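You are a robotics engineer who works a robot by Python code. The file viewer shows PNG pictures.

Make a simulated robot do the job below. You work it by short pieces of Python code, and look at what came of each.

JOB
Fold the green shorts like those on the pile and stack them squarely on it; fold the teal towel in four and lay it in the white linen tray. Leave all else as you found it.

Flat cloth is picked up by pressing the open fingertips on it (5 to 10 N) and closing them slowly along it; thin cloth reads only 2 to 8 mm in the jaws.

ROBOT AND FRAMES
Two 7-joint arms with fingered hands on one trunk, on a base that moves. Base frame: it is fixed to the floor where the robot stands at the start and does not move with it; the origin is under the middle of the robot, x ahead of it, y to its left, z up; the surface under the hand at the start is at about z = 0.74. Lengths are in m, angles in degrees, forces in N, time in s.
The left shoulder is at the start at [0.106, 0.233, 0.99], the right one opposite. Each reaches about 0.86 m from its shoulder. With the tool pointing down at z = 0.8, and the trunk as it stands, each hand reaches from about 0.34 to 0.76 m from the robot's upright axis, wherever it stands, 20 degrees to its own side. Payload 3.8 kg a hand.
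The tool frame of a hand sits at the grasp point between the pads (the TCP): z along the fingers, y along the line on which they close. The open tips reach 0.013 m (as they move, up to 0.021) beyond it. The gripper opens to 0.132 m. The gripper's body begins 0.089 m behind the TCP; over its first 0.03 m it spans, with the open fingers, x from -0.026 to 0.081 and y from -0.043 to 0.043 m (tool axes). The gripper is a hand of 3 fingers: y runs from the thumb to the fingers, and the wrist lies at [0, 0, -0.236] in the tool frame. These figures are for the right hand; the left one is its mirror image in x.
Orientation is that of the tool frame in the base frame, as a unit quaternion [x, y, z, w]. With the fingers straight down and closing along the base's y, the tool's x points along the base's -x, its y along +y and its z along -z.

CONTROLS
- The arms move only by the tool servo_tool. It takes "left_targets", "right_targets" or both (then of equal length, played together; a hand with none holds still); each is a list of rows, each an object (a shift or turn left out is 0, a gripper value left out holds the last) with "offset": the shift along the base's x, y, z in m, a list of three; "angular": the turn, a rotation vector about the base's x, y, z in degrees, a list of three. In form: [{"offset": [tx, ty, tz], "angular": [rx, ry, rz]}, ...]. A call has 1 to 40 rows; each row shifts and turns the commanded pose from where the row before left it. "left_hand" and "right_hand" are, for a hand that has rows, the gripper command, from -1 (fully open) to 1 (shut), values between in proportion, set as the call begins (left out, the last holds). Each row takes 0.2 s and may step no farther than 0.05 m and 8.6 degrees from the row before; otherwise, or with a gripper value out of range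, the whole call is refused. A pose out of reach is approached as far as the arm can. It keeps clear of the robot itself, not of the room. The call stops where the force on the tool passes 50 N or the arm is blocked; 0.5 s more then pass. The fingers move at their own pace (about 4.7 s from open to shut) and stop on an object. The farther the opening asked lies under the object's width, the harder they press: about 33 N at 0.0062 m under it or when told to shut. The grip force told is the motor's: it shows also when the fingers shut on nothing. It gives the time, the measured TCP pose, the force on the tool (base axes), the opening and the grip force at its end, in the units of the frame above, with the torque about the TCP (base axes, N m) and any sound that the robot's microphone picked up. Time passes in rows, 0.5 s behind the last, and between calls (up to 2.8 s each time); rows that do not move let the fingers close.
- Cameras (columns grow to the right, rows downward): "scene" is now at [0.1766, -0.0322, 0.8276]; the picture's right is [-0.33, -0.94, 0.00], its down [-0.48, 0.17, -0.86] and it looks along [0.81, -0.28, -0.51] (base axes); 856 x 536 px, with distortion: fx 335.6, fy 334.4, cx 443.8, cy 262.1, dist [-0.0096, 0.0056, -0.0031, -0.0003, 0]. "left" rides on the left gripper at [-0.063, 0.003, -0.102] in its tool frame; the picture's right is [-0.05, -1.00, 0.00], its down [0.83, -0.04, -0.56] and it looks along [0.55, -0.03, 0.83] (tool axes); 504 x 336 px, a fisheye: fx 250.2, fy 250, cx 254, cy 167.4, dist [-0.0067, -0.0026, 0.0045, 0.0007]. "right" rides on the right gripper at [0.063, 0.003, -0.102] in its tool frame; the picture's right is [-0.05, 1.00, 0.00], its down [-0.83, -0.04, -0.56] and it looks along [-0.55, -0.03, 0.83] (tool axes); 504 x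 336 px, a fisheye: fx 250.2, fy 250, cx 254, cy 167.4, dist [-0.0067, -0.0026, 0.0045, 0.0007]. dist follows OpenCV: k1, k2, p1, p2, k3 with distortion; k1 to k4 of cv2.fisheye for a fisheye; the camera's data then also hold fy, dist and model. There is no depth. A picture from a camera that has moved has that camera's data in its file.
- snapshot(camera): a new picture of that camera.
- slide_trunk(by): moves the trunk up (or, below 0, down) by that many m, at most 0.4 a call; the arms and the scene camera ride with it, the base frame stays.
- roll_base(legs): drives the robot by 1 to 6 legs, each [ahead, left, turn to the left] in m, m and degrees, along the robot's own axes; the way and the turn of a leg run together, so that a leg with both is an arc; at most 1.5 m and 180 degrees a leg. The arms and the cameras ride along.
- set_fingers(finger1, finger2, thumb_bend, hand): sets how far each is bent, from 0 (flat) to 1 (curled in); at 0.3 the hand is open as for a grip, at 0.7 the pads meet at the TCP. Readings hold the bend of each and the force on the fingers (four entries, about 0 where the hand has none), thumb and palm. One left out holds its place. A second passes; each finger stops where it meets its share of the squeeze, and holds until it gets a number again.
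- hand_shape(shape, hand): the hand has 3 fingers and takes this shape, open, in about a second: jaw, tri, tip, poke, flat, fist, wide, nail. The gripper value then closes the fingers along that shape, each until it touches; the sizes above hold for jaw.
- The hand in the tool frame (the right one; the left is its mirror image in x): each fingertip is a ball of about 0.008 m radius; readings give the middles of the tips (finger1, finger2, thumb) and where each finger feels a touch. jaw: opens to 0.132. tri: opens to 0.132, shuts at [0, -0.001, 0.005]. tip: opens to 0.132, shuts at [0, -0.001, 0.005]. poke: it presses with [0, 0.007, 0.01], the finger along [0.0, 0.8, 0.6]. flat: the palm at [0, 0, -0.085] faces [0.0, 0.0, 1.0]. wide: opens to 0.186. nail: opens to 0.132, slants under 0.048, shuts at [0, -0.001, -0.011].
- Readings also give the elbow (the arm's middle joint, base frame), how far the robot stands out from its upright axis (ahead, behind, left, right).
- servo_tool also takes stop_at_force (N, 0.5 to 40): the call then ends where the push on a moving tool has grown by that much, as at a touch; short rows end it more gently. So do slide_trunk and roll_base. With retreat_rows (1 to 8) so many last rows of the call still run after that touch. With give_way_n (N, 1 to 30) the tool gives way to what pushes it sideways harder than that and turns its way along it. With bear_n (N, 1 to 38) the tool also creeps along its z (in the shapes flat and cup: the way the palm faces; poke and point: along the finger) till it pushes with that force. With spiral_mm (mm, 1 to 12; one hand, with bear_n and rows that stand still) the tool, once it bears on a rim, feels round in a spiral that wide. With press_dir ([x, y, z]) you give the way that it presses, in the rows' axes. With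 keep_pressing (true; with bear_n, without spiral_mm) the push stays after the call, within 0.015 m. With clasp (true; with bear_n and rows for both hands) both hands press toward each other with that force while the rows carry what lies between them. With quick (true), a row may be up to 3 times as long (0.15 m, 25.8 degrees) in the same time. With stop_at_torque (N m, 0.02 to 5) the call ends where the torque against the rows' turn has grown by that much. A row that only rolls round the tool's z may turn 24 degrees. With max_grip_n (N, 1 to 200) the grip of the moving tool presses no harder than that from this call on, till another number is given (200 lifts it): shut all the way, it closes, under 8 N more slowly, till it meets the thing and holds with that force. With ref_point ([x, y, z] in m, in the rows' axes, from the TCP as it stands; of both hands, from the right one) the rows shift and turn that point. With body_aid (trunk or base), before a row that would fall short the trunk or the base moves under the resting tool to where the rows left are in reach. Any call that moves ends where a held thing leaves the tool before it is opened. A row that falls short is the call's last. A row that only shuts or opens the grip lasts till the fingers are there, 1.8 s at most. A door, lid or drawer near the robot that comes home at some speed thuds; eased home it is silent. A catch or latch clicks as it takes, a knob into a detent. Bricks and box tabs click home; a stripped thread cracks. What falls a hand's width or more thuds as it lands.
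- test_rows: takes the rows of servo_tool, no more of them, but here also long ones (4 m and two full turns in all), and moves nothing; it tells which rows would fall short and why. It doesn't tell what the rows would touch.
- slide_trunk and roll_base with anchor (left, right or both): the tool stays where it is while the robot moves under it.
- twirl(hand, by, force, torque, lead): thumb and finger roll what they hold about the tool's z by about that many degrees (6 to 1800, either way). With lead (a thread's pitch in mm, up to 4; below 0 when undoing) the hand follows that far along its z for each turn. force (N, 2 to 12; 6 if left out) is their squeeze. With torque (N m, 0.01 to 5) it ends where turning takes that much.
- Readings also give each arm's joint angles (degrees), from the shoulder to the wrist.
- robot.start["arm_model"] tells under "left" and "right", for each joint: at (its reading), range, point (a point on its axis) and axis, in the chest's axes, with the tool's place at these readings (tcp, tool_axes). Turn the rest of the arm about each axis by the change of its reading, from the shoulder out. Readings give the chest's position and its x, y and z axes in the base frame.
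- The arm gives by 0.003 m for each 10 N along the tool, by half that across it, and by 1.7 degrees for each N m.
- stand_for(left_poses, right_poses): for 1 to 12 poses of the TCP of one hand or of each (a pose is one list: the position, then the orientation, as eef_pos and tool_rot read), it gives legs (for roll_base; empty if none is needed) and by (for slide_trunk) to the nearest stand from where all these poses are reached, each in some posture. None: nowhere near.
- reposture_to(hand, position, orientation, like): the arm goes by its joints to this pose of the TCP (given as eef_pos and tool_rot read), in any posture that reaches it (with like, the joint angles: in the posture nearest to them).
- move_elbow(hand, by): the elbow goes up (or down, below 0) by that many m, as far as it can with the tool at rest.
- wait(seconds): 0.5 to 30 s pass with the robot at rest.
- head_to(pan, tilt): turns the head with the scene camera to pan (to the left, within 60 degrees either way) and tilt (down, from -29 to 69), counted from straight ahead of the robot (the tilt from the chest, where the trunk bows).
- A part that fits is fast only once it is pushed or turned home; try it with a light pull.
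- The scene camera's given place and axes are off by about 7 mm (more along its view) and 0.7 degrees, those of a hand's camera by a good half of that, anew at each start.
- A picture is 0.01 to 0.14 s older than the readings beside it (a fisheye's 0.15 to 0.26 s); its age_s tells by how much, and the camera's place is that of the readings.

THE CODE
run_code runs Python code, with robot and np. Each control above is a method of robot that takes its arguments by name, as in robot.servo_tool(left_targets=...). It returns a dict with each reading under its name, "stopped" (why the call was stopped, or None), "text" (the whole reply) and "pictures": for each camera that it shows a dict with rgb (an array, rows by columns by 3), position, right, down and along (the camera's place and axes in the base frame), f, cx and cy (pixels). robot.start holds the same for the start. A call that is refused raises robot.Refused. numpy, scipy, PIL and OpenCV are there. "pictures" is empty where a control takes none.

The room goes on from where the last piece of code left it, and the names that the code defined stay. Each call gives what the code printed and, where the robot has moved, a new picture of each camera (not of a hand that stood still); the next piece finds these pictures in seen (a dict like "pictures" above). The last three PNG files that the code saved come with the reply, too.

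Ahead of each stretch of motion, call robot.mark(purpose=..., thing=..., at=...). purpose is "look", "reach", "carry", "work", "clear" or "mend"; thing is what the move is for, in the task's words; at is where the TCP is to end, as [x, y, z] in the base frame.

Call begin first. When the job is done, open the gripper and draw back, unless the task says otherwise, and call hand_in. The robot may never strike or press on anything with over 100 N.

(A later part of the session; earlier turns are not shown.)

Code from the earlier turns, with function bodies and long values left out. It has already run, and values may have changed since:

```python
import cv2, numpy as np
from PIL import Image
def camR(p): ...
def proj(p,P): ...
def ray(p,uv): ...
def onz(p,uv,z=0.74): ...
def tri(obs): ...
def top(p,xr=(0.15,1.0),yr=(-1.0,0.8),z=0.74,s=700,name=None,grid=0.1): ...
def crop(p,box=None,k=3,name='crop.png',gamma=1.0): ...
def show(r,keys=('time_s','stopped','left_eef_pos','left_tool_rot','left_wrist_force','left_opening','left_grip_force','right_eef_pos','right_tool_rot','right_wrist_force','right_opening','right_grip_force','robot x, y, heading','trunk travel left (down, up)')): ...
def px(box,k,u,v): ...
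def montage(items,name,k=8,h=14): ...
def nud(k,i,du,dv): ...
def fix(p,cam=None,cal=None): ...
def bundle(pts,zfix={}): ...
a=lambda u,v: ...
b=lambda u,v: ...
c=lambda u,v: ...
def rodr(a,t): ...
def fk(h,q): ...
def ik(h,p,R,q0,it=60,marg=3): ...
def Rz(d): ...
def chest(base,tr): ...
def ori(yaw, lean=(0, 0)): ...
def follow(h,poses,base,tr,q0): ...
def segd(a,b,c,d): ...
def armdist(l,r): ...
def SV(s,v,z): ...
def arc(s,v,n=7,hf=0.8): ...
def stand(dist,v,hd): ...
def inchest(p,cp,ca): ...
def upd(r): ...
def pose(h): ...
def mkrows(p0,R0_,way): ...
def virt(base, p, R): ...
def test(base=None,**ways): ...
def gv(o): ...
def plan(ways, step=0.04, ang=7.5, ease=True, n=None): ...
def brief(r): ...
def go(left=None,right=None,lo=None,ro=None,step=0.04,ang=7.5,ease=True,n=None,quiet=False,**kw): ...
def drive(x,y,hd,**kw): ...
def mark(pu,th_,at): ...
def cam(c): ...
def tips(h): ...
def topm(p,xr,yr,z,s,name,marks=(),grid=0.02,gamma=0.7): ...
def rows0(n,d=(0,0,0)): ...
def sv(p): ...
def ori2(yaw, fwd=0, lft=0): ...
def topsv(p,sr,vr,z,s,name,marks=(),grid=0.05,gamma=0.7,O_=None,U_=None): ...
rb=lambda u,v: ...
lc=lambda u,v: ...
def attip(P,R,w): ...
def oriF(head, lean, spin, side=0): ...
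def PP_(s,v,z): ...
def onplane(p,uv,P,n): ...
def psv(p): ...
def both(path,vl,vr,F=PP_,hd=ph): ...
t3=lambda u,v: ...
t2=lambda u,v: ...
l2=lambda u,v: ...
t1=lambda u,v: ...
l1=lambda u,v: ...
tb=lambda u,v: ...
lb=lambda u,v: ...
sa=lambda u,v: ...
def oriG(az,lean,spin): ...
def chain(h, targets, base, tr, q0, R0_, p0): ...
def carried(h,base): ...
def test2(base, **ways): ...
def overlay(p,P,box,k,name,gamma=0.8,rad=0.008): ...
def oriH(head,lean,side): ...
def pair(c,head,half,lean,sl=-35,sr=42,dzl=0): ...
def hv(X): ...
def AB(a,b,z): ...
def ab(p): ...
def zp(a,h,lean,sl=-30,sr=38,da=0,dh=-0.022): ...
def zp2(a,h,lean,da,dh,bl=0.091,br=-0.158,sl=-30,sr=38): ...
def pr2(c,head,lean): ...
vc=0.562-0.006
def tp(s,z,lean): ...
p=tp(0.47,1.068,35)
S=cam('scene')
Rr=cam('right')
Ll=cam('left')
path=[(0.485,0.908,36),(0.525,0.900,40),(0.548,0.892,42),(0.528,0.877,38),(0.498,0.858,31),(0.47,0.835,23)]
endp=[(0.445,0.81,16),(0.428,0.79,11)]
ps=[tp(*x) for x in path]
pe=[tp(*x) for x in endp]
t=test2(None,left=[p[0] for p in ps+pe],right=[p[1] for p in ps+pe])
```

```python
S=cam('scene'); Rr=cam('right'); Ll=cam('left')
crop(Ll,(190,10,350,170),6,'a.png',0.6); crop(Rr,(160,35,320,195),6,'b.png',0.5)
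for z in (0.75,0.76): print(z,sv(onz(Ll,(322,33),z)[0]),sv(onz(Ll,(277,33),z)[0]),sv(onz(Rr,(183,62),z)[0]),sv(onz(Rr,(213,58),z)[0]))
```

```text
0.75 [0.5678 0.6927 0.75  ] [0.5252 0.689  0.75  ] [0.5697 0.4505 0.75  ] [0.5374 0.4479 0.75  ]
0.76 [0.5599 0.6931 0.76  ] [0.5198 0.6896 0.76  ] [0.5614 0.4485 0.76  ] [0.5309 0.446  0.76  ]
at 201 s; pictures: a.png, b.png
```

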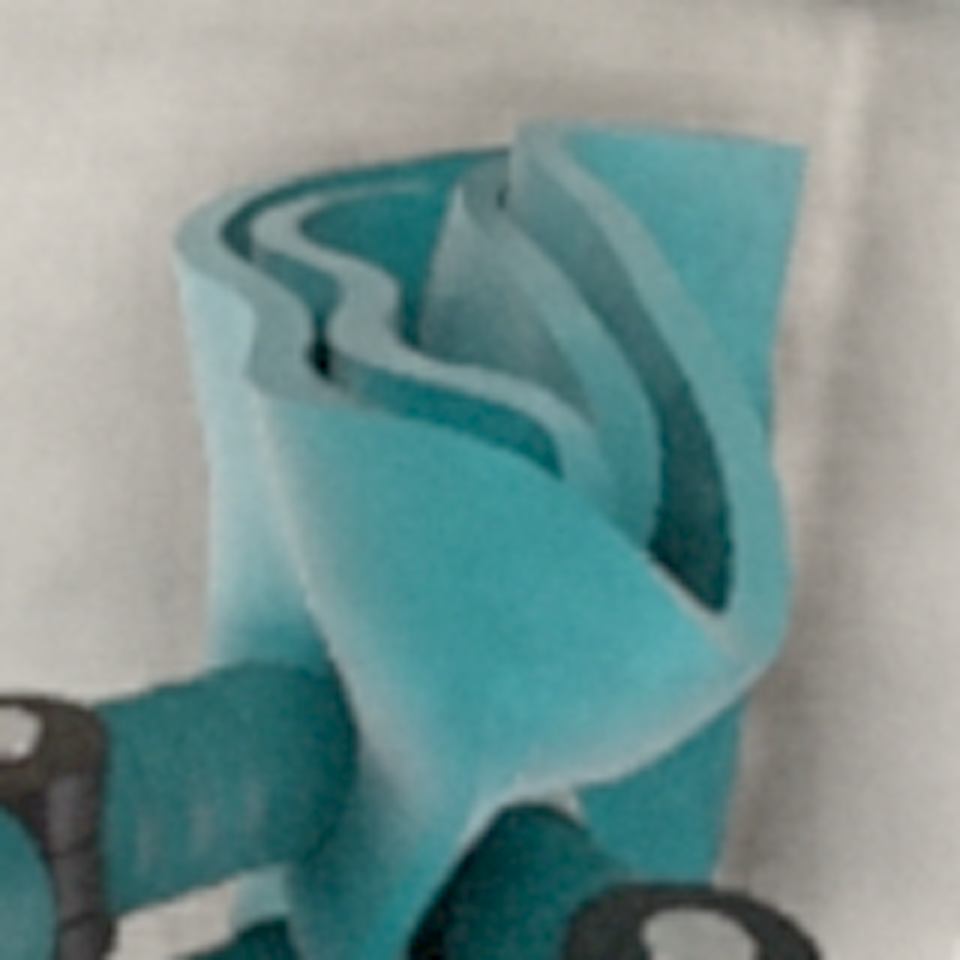

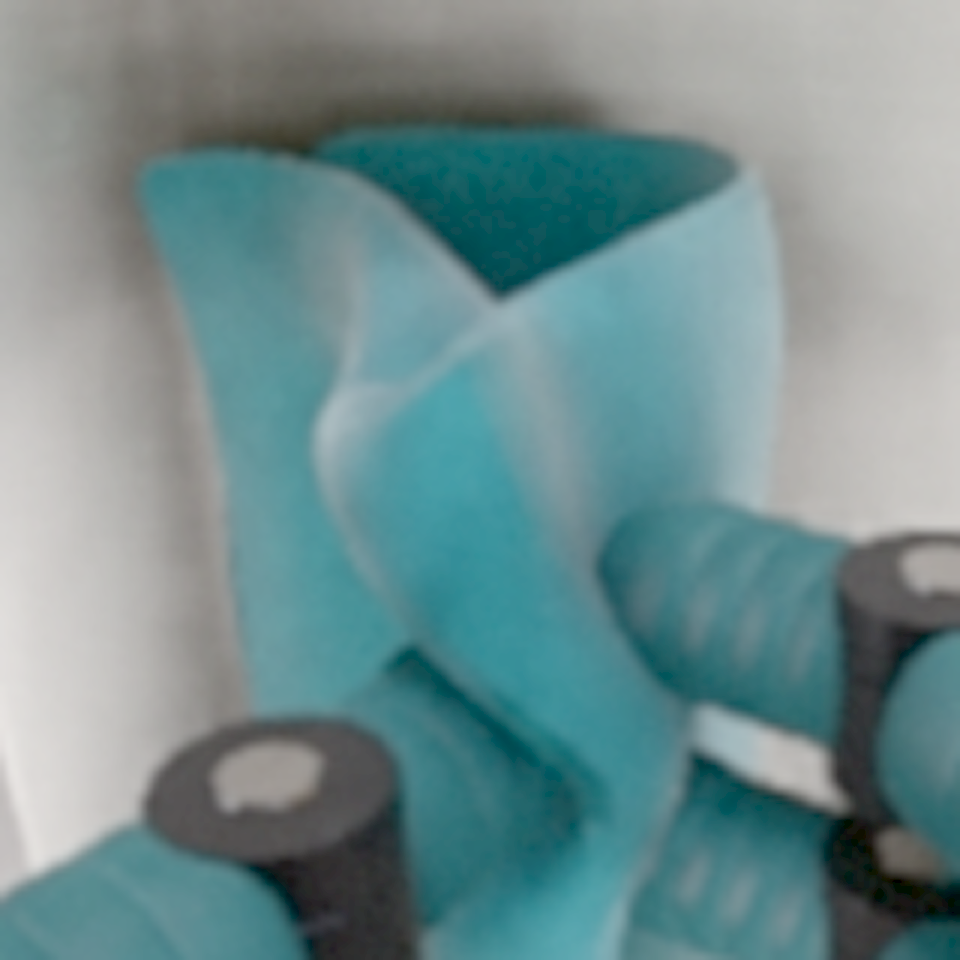

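```python
pe=[tp(*x) for x in [(0.445,0.82,17),(0.422,0.806,11),(0.416,0.795,9)]]
t=test2(None,left=[p[0] for p in pe],right=[p[1] for p in pe]); print(t)
if 'every row' in t:
    r=go(left=[p[0] for p in pe],right=[p[1] for p in pe],step=0.012,ang=4,stop_at_force=4)
```

```text
every row is in reach
t 203.9 stopped None base [0.0393, 0.2331, 9.4]
  left [0.7243, 0.4358, 0.7944] [0.741, -0.667, 0.051, -0.06] F [0.1, -0.5, 0.1] open 0.0058 grip 32.6 ff [0.0, 0.1, 0.0, 0.1, 0.0, 0.0] q [113.3, 32.2, -64.6, 46.0, -104.5, 86.2, 34.1]
  right [0.7406, 0.2774, 0.7952] [0.741, -0.667, 0.052, -0.056] F [0.0, 0.2, -0.2] open 0.0061 grip 33.3 ff [0.1, 0.0, 0.0, 0.1, 0.0, 0.0] q [111.3, 29.0, -57.3, 47.3, -112.3, 90.5, 43.2]
   ["left joints allow a turn about the tool's z of: [200.0, -140.0]", "right joints allow a turn about the tool's z of: [130.0, -210.0]", 'stops so far: 1']
at 204 s; pictures: scene, right, left
```

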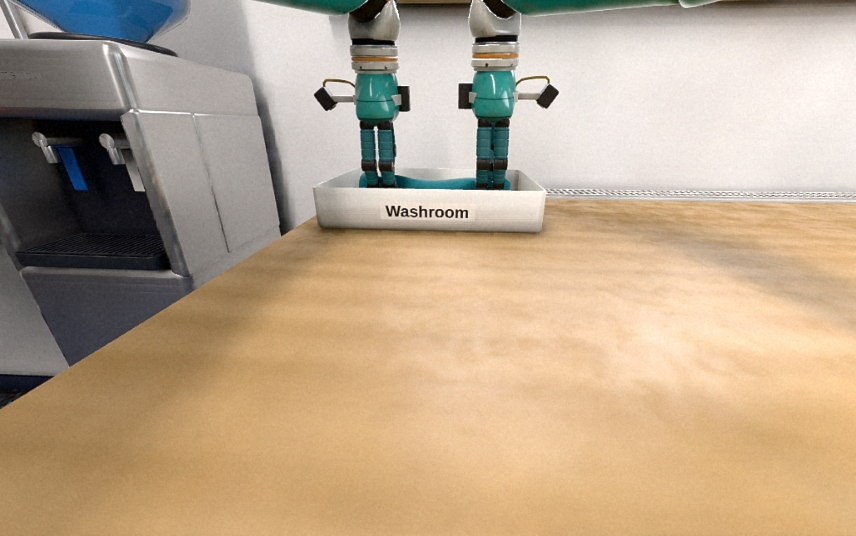

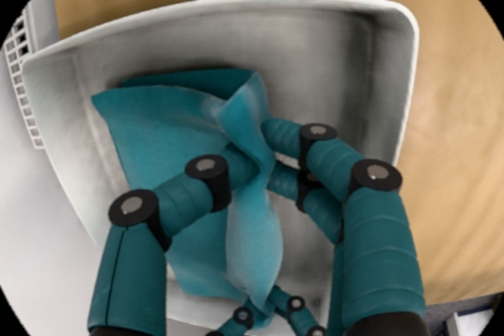

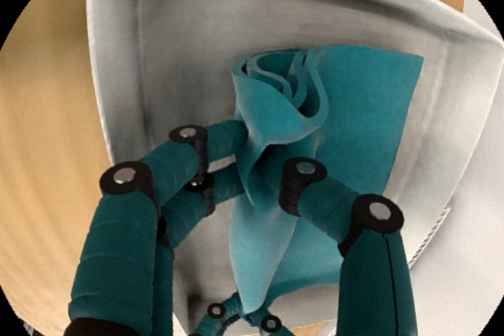

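```python
S=cam('scene'); Rr=cam('right'); Ll=cam('left')
print('upper',sv(onz(Ll,(423,57),0.762)[0]),sv(onz(Rr,(91,97),0.762)[0]),'lower',sv(onz(Rr,(120,84),0.752)[0]),sv(onz(Rr,(252,70),0.752)[0]),sv(onz(Ll,(245,57),0.755)[0]))
crop(Ll,(200,20,450,200),4,'a.png',0.6); crop(Rr,(70,45,320,225),4,'b.png',0.5)
print('near rim',sv(onz(Ll,(100,130),0.802)[0]),sv(onz(Rr,(405,130),0.802)[0]))
```

```text
upper [0.5384 0.6931 0.762 ] [0.5401 0.4516 0.762 ] lower [0.5162 0.4477 0.752 ] [0.4186 0.4462 0.752 ] [0.4196 0.677  0.755 ]
near rim [0.3546 0.659  0.802 ] [0.3437 0.458  0.802 ]
at 204 s; pictures: a.png, b.png
```

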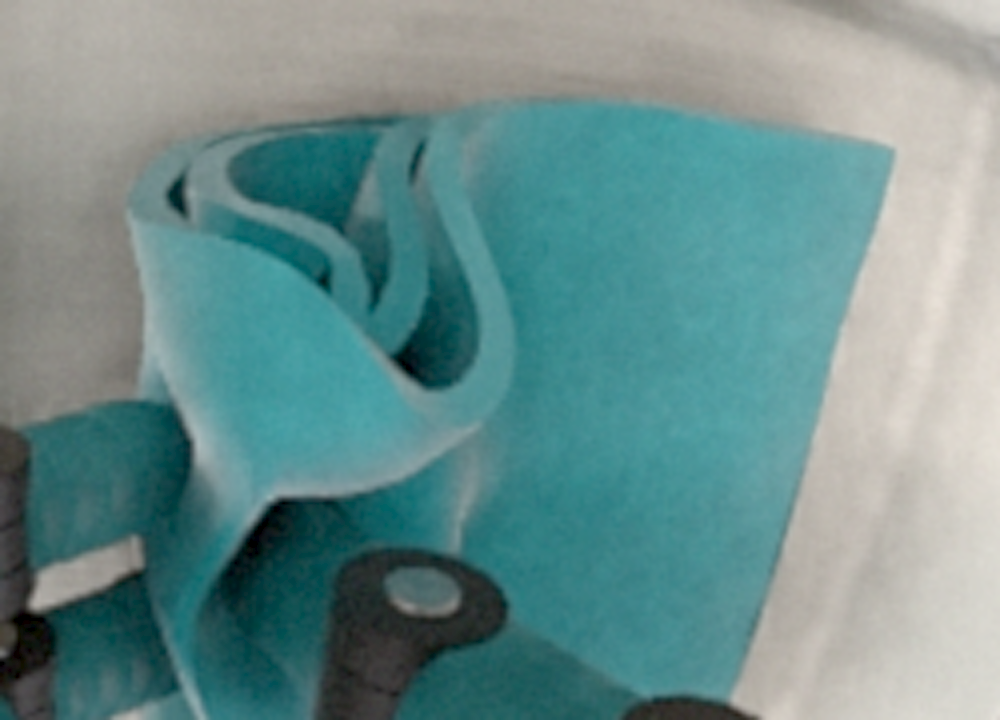

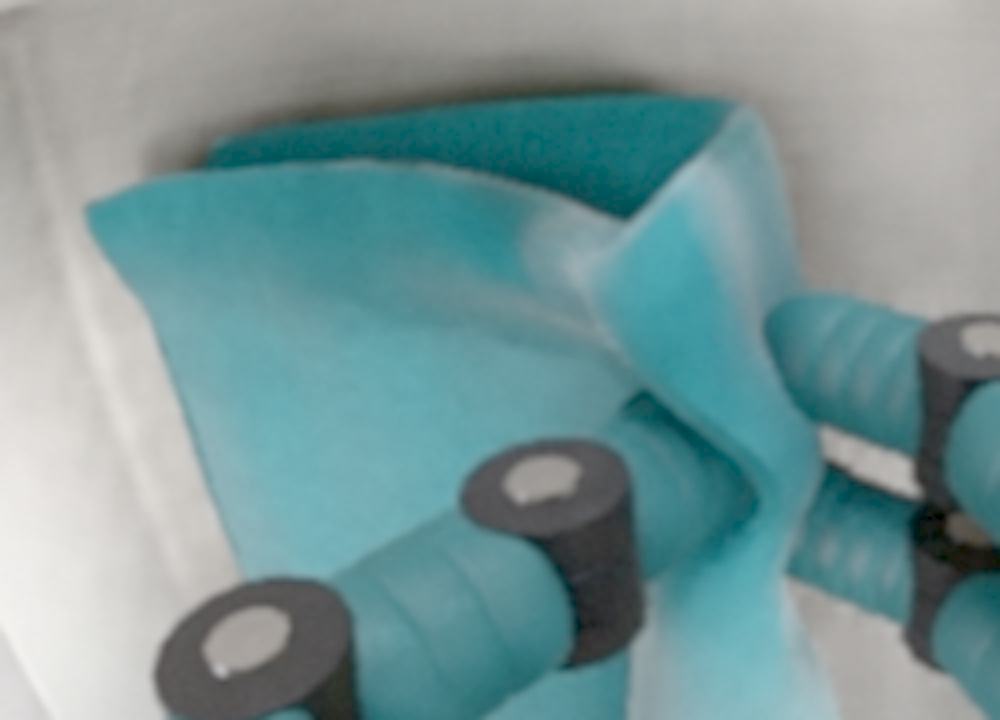

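```python
mark("clear","teal towel",SV(0.39,0.635,0.83))
p=tp(0.414,0.80,9)
r=go(left=[p[0]],right=[p[1]],n=7,lo=0.03,ro=0.03)
```

```text
t 206.3 stopped None base [0.0393, 0.2331, 9.4]
  left [0.7217, 0.4362, 0.8001] [0.741, -0.667, 0.054, -0.057] F [-0.1, -0.3, -0.1] open 0.0316 grip 0.1 ff [0.0, 0.0, 0.1, 0.1, 0.1, 0.0] q [113.3, 33.3, -64.2, 47.8, -104.0, 86.7, 34.9]
  right [0.7399, 0.2779, 0.7996] [0.74, -0.668, 0.055, -0.06] F [0.3, -0.1, 0.0] open 0.0307 grip 0.1 ff [0.1, 0.1, 0.1, 0.1, 0.1, 0.0] q [111.3, 29.6, -57.2, 48.8, -112.3, 90.8, 44.0]
   ["left joints allow a turn about the tool's z of: [200.0, -140.0]", "right joints allow a turn about the tool's z of: [130.0, -210.0]", 'stops so far: 1']
at 206 s; pictures: scene, right, left
```

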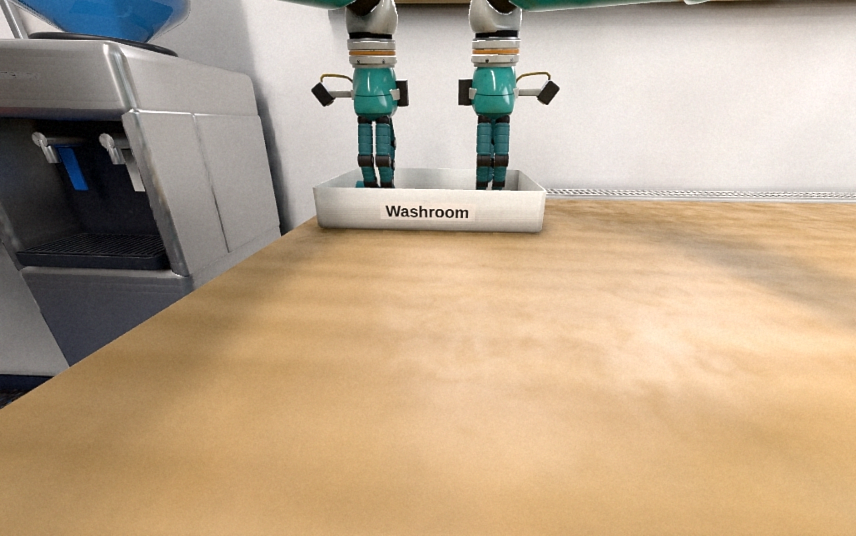

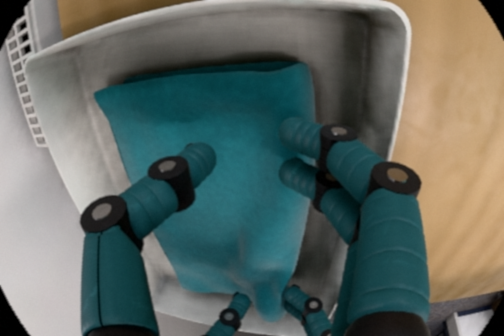

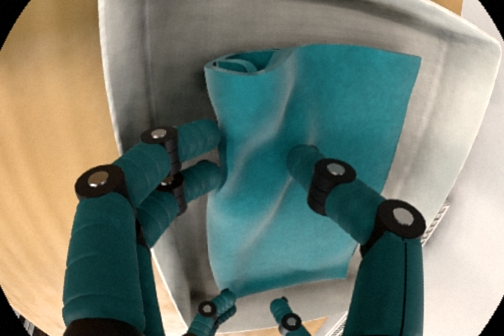

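```python
pe=[tp(*x) for x in [(0.402,0.812,8),(0.388,0.832,8),(0.37,0.90,10)]]
r=go(left=[p[0] for p in pe],right=[p[1] for p in pe],step=0.014,ang=4)
```

```text
t 208.7 stopped None base [0.0393, 0.2331, 9.4]
  left [0.6781, 0.4312, 0.9006] [0.743, -0.664, 0.055, -0.065] F [0.1, -0.2, 0.1] open 0.0313 grip 0.1 ff [0.0, 0.1, 0.0, 0.1, 0.0, 0.1] q [118.7, 42.1, -61.2, 65.4, -100.2, 97.7, 45.2]
  right [0.6961, 0.2733, 0.9009] [0.743, -0.664, 0.055, -0.067] F [0.0, 0.0, 0.1] open 0.0307 grip 0.2 ff [0.0, 0.0, 0.0, 0.0, 0.0, 0.0] q [116.1, 36.9, -53.5, 65.4, -107.3, 102.5, 53.2]
   ["left joints allow a turn about the tool's z of: [210.0, -130.0]", "right joints allow a turn about the tool's z of: [120.0, -220.0]", 'stops so far: 1']
at 209 s; pictures: scene, right, left
```

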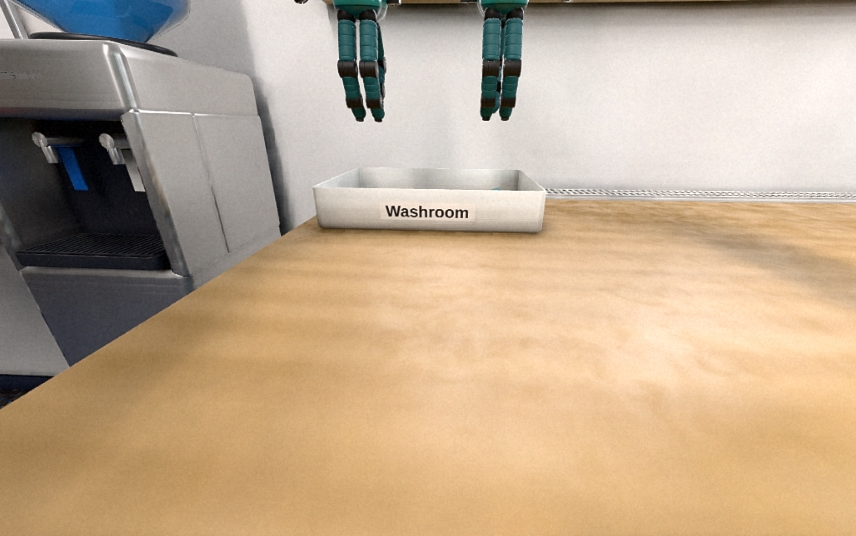

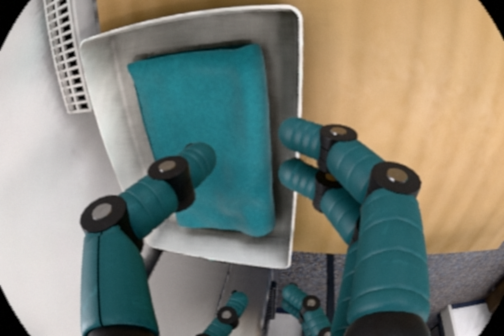

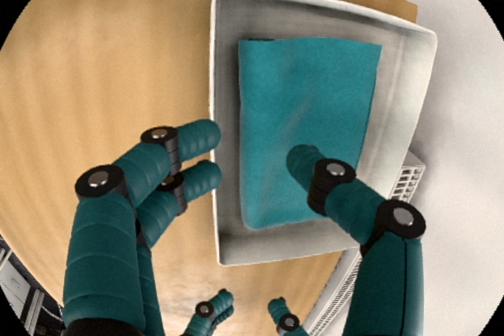

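```python
S=cam('scene'); Rr=cam('right'); Ll=cam('left')
im=np.hstack([topsv(p,(0.33,0.62),(0.38,0.74),0.763,1900,None,gamma=0.8,grid=0.02) for p in (Rr,Ll)]); Image.fromarray(im).save('a.png')
crop(Ll,(225,25,395,240),4,'b.png',0.6); crop(Rr,(115,30,290,250),4,'c.png',0.6)
for n,a_,b_ in (('farR',(128,65),None),('nearR',(255,44),(251,228)),('nearL',(268,233),(240,41)),('farL',(178,224),(382,46))):
    if b_: X,er=tri([(Rr,a_),(Ll,b_)]); print(n,sv(X),er)
```

```text
nearR [0.3962 0.442  0.7686] [0.007713901769314715, 0.007713901769314703]
nearL [0.3798 0.6795 0.782 ] [0.00039245755790943856, 0.00039245755790951646]
farL [0.5226 0.6916 0.7781] [0.002647707490378528, 0.0026477074903784228]
at 209 s; pictures: a.png, b.png, c.png
```

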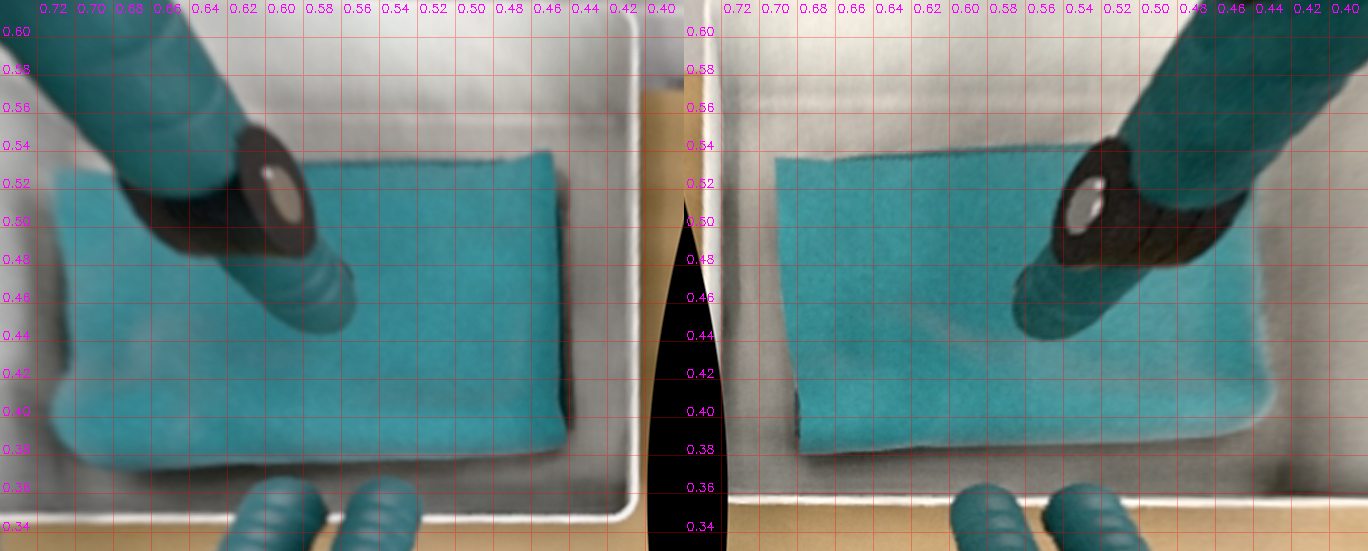

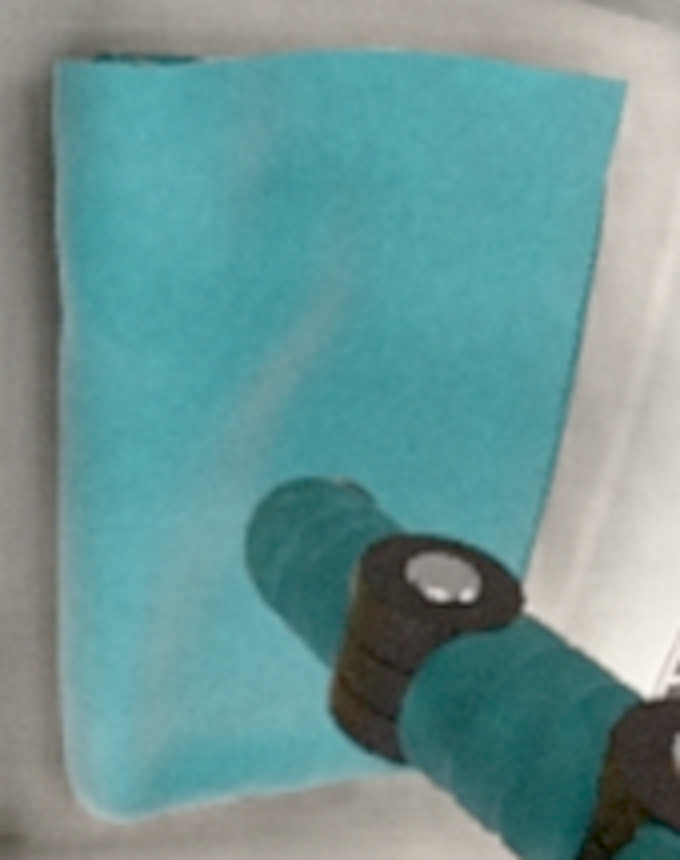

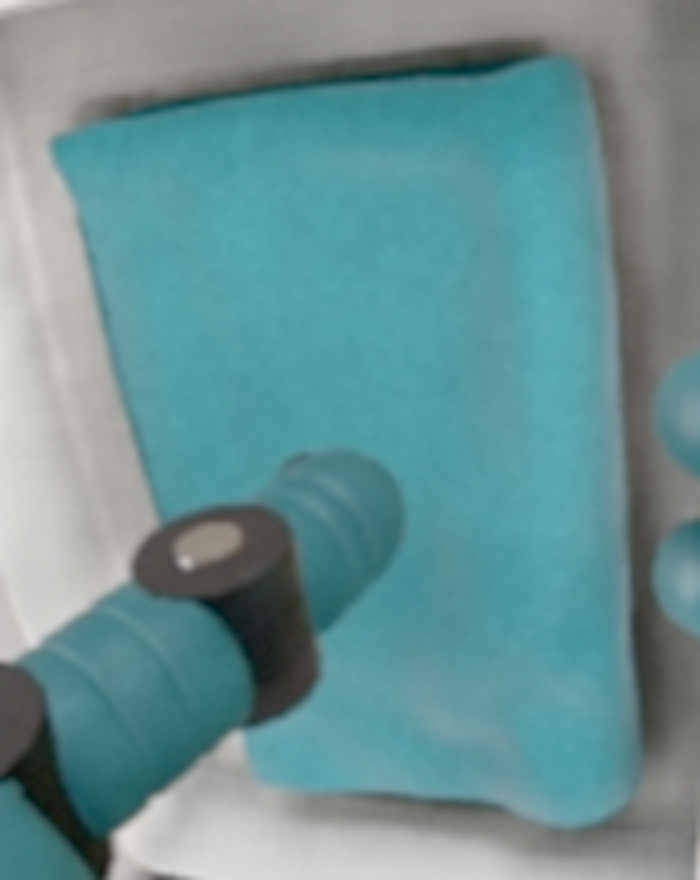

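```python
mark("clear","teal towel",SV(0.17,0.69,0.96))
r=go(left=[(SV(0.17,0.69,0.96),oriF(6.2,10,90))],right=[(SV(0.17,0.35,0.96),oriF(6.2,10,90))],lo=0.132,ro=0.132,n=14)
r=upd(robot.head_to(pan=-50,tilt=18))
```

```text
t 212.0 stopped None base [0.0393, 0.2331, 9.4]
  left [0.4739, 0.4635, 0.9604] [0.74, -0.667, 0.061, -0.065] F [0.2, -0.4, -0.2] open 0.1314 grip 0.1 ff [0.0, 0.0, 0.0, 0.0, 0.0, 0.0] q [119.8, 71.4, -56.7, 117.8, -79.2, 101.5, 72.4]
  right [0.5098, 0.125, 0.9584] [0.743, -0.664, 0.059, -0.065] F [0.0, 0.0, -0.1] open 0.1319 grip 0.0 ff [0.0, 0.0, 0.0, 0.0, 0.1, 0.0] q [118.2, 75.7, -54.6, 122.5, -77.4, 102.6, 79.3]
   ["left joints allow a turn about the tool's z of: [240.0, -100.0]", "right joints allow a turn about the tool's z of: [90.0, -250.0]", 'stops so far: 1']
at 213 s; pictures: scene, right, left
```

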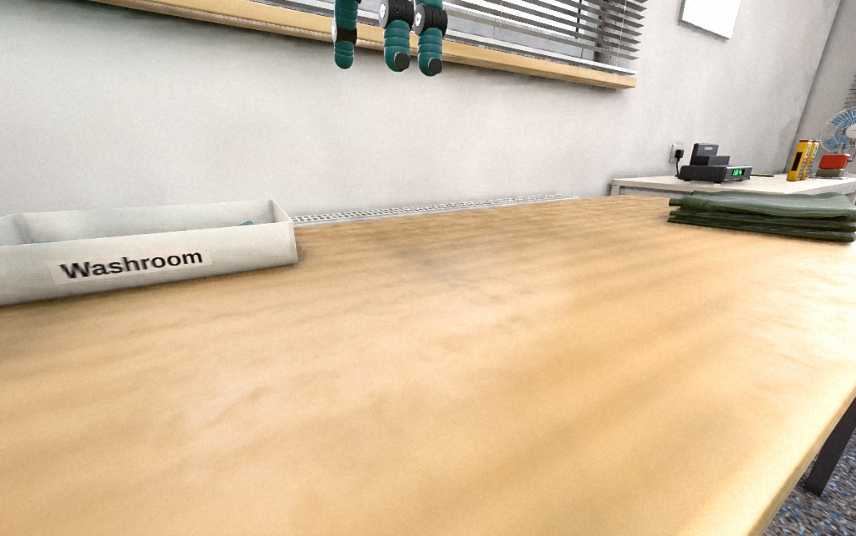

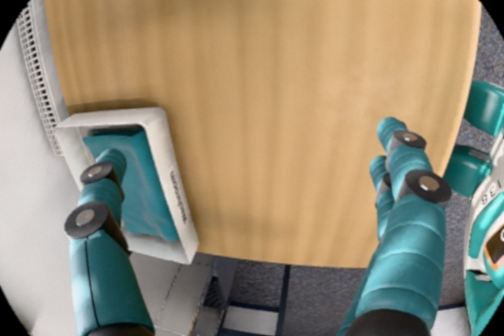

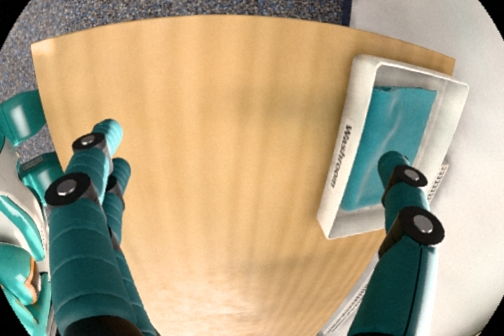

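Request:
hand_in()

```text
Handed in.
```

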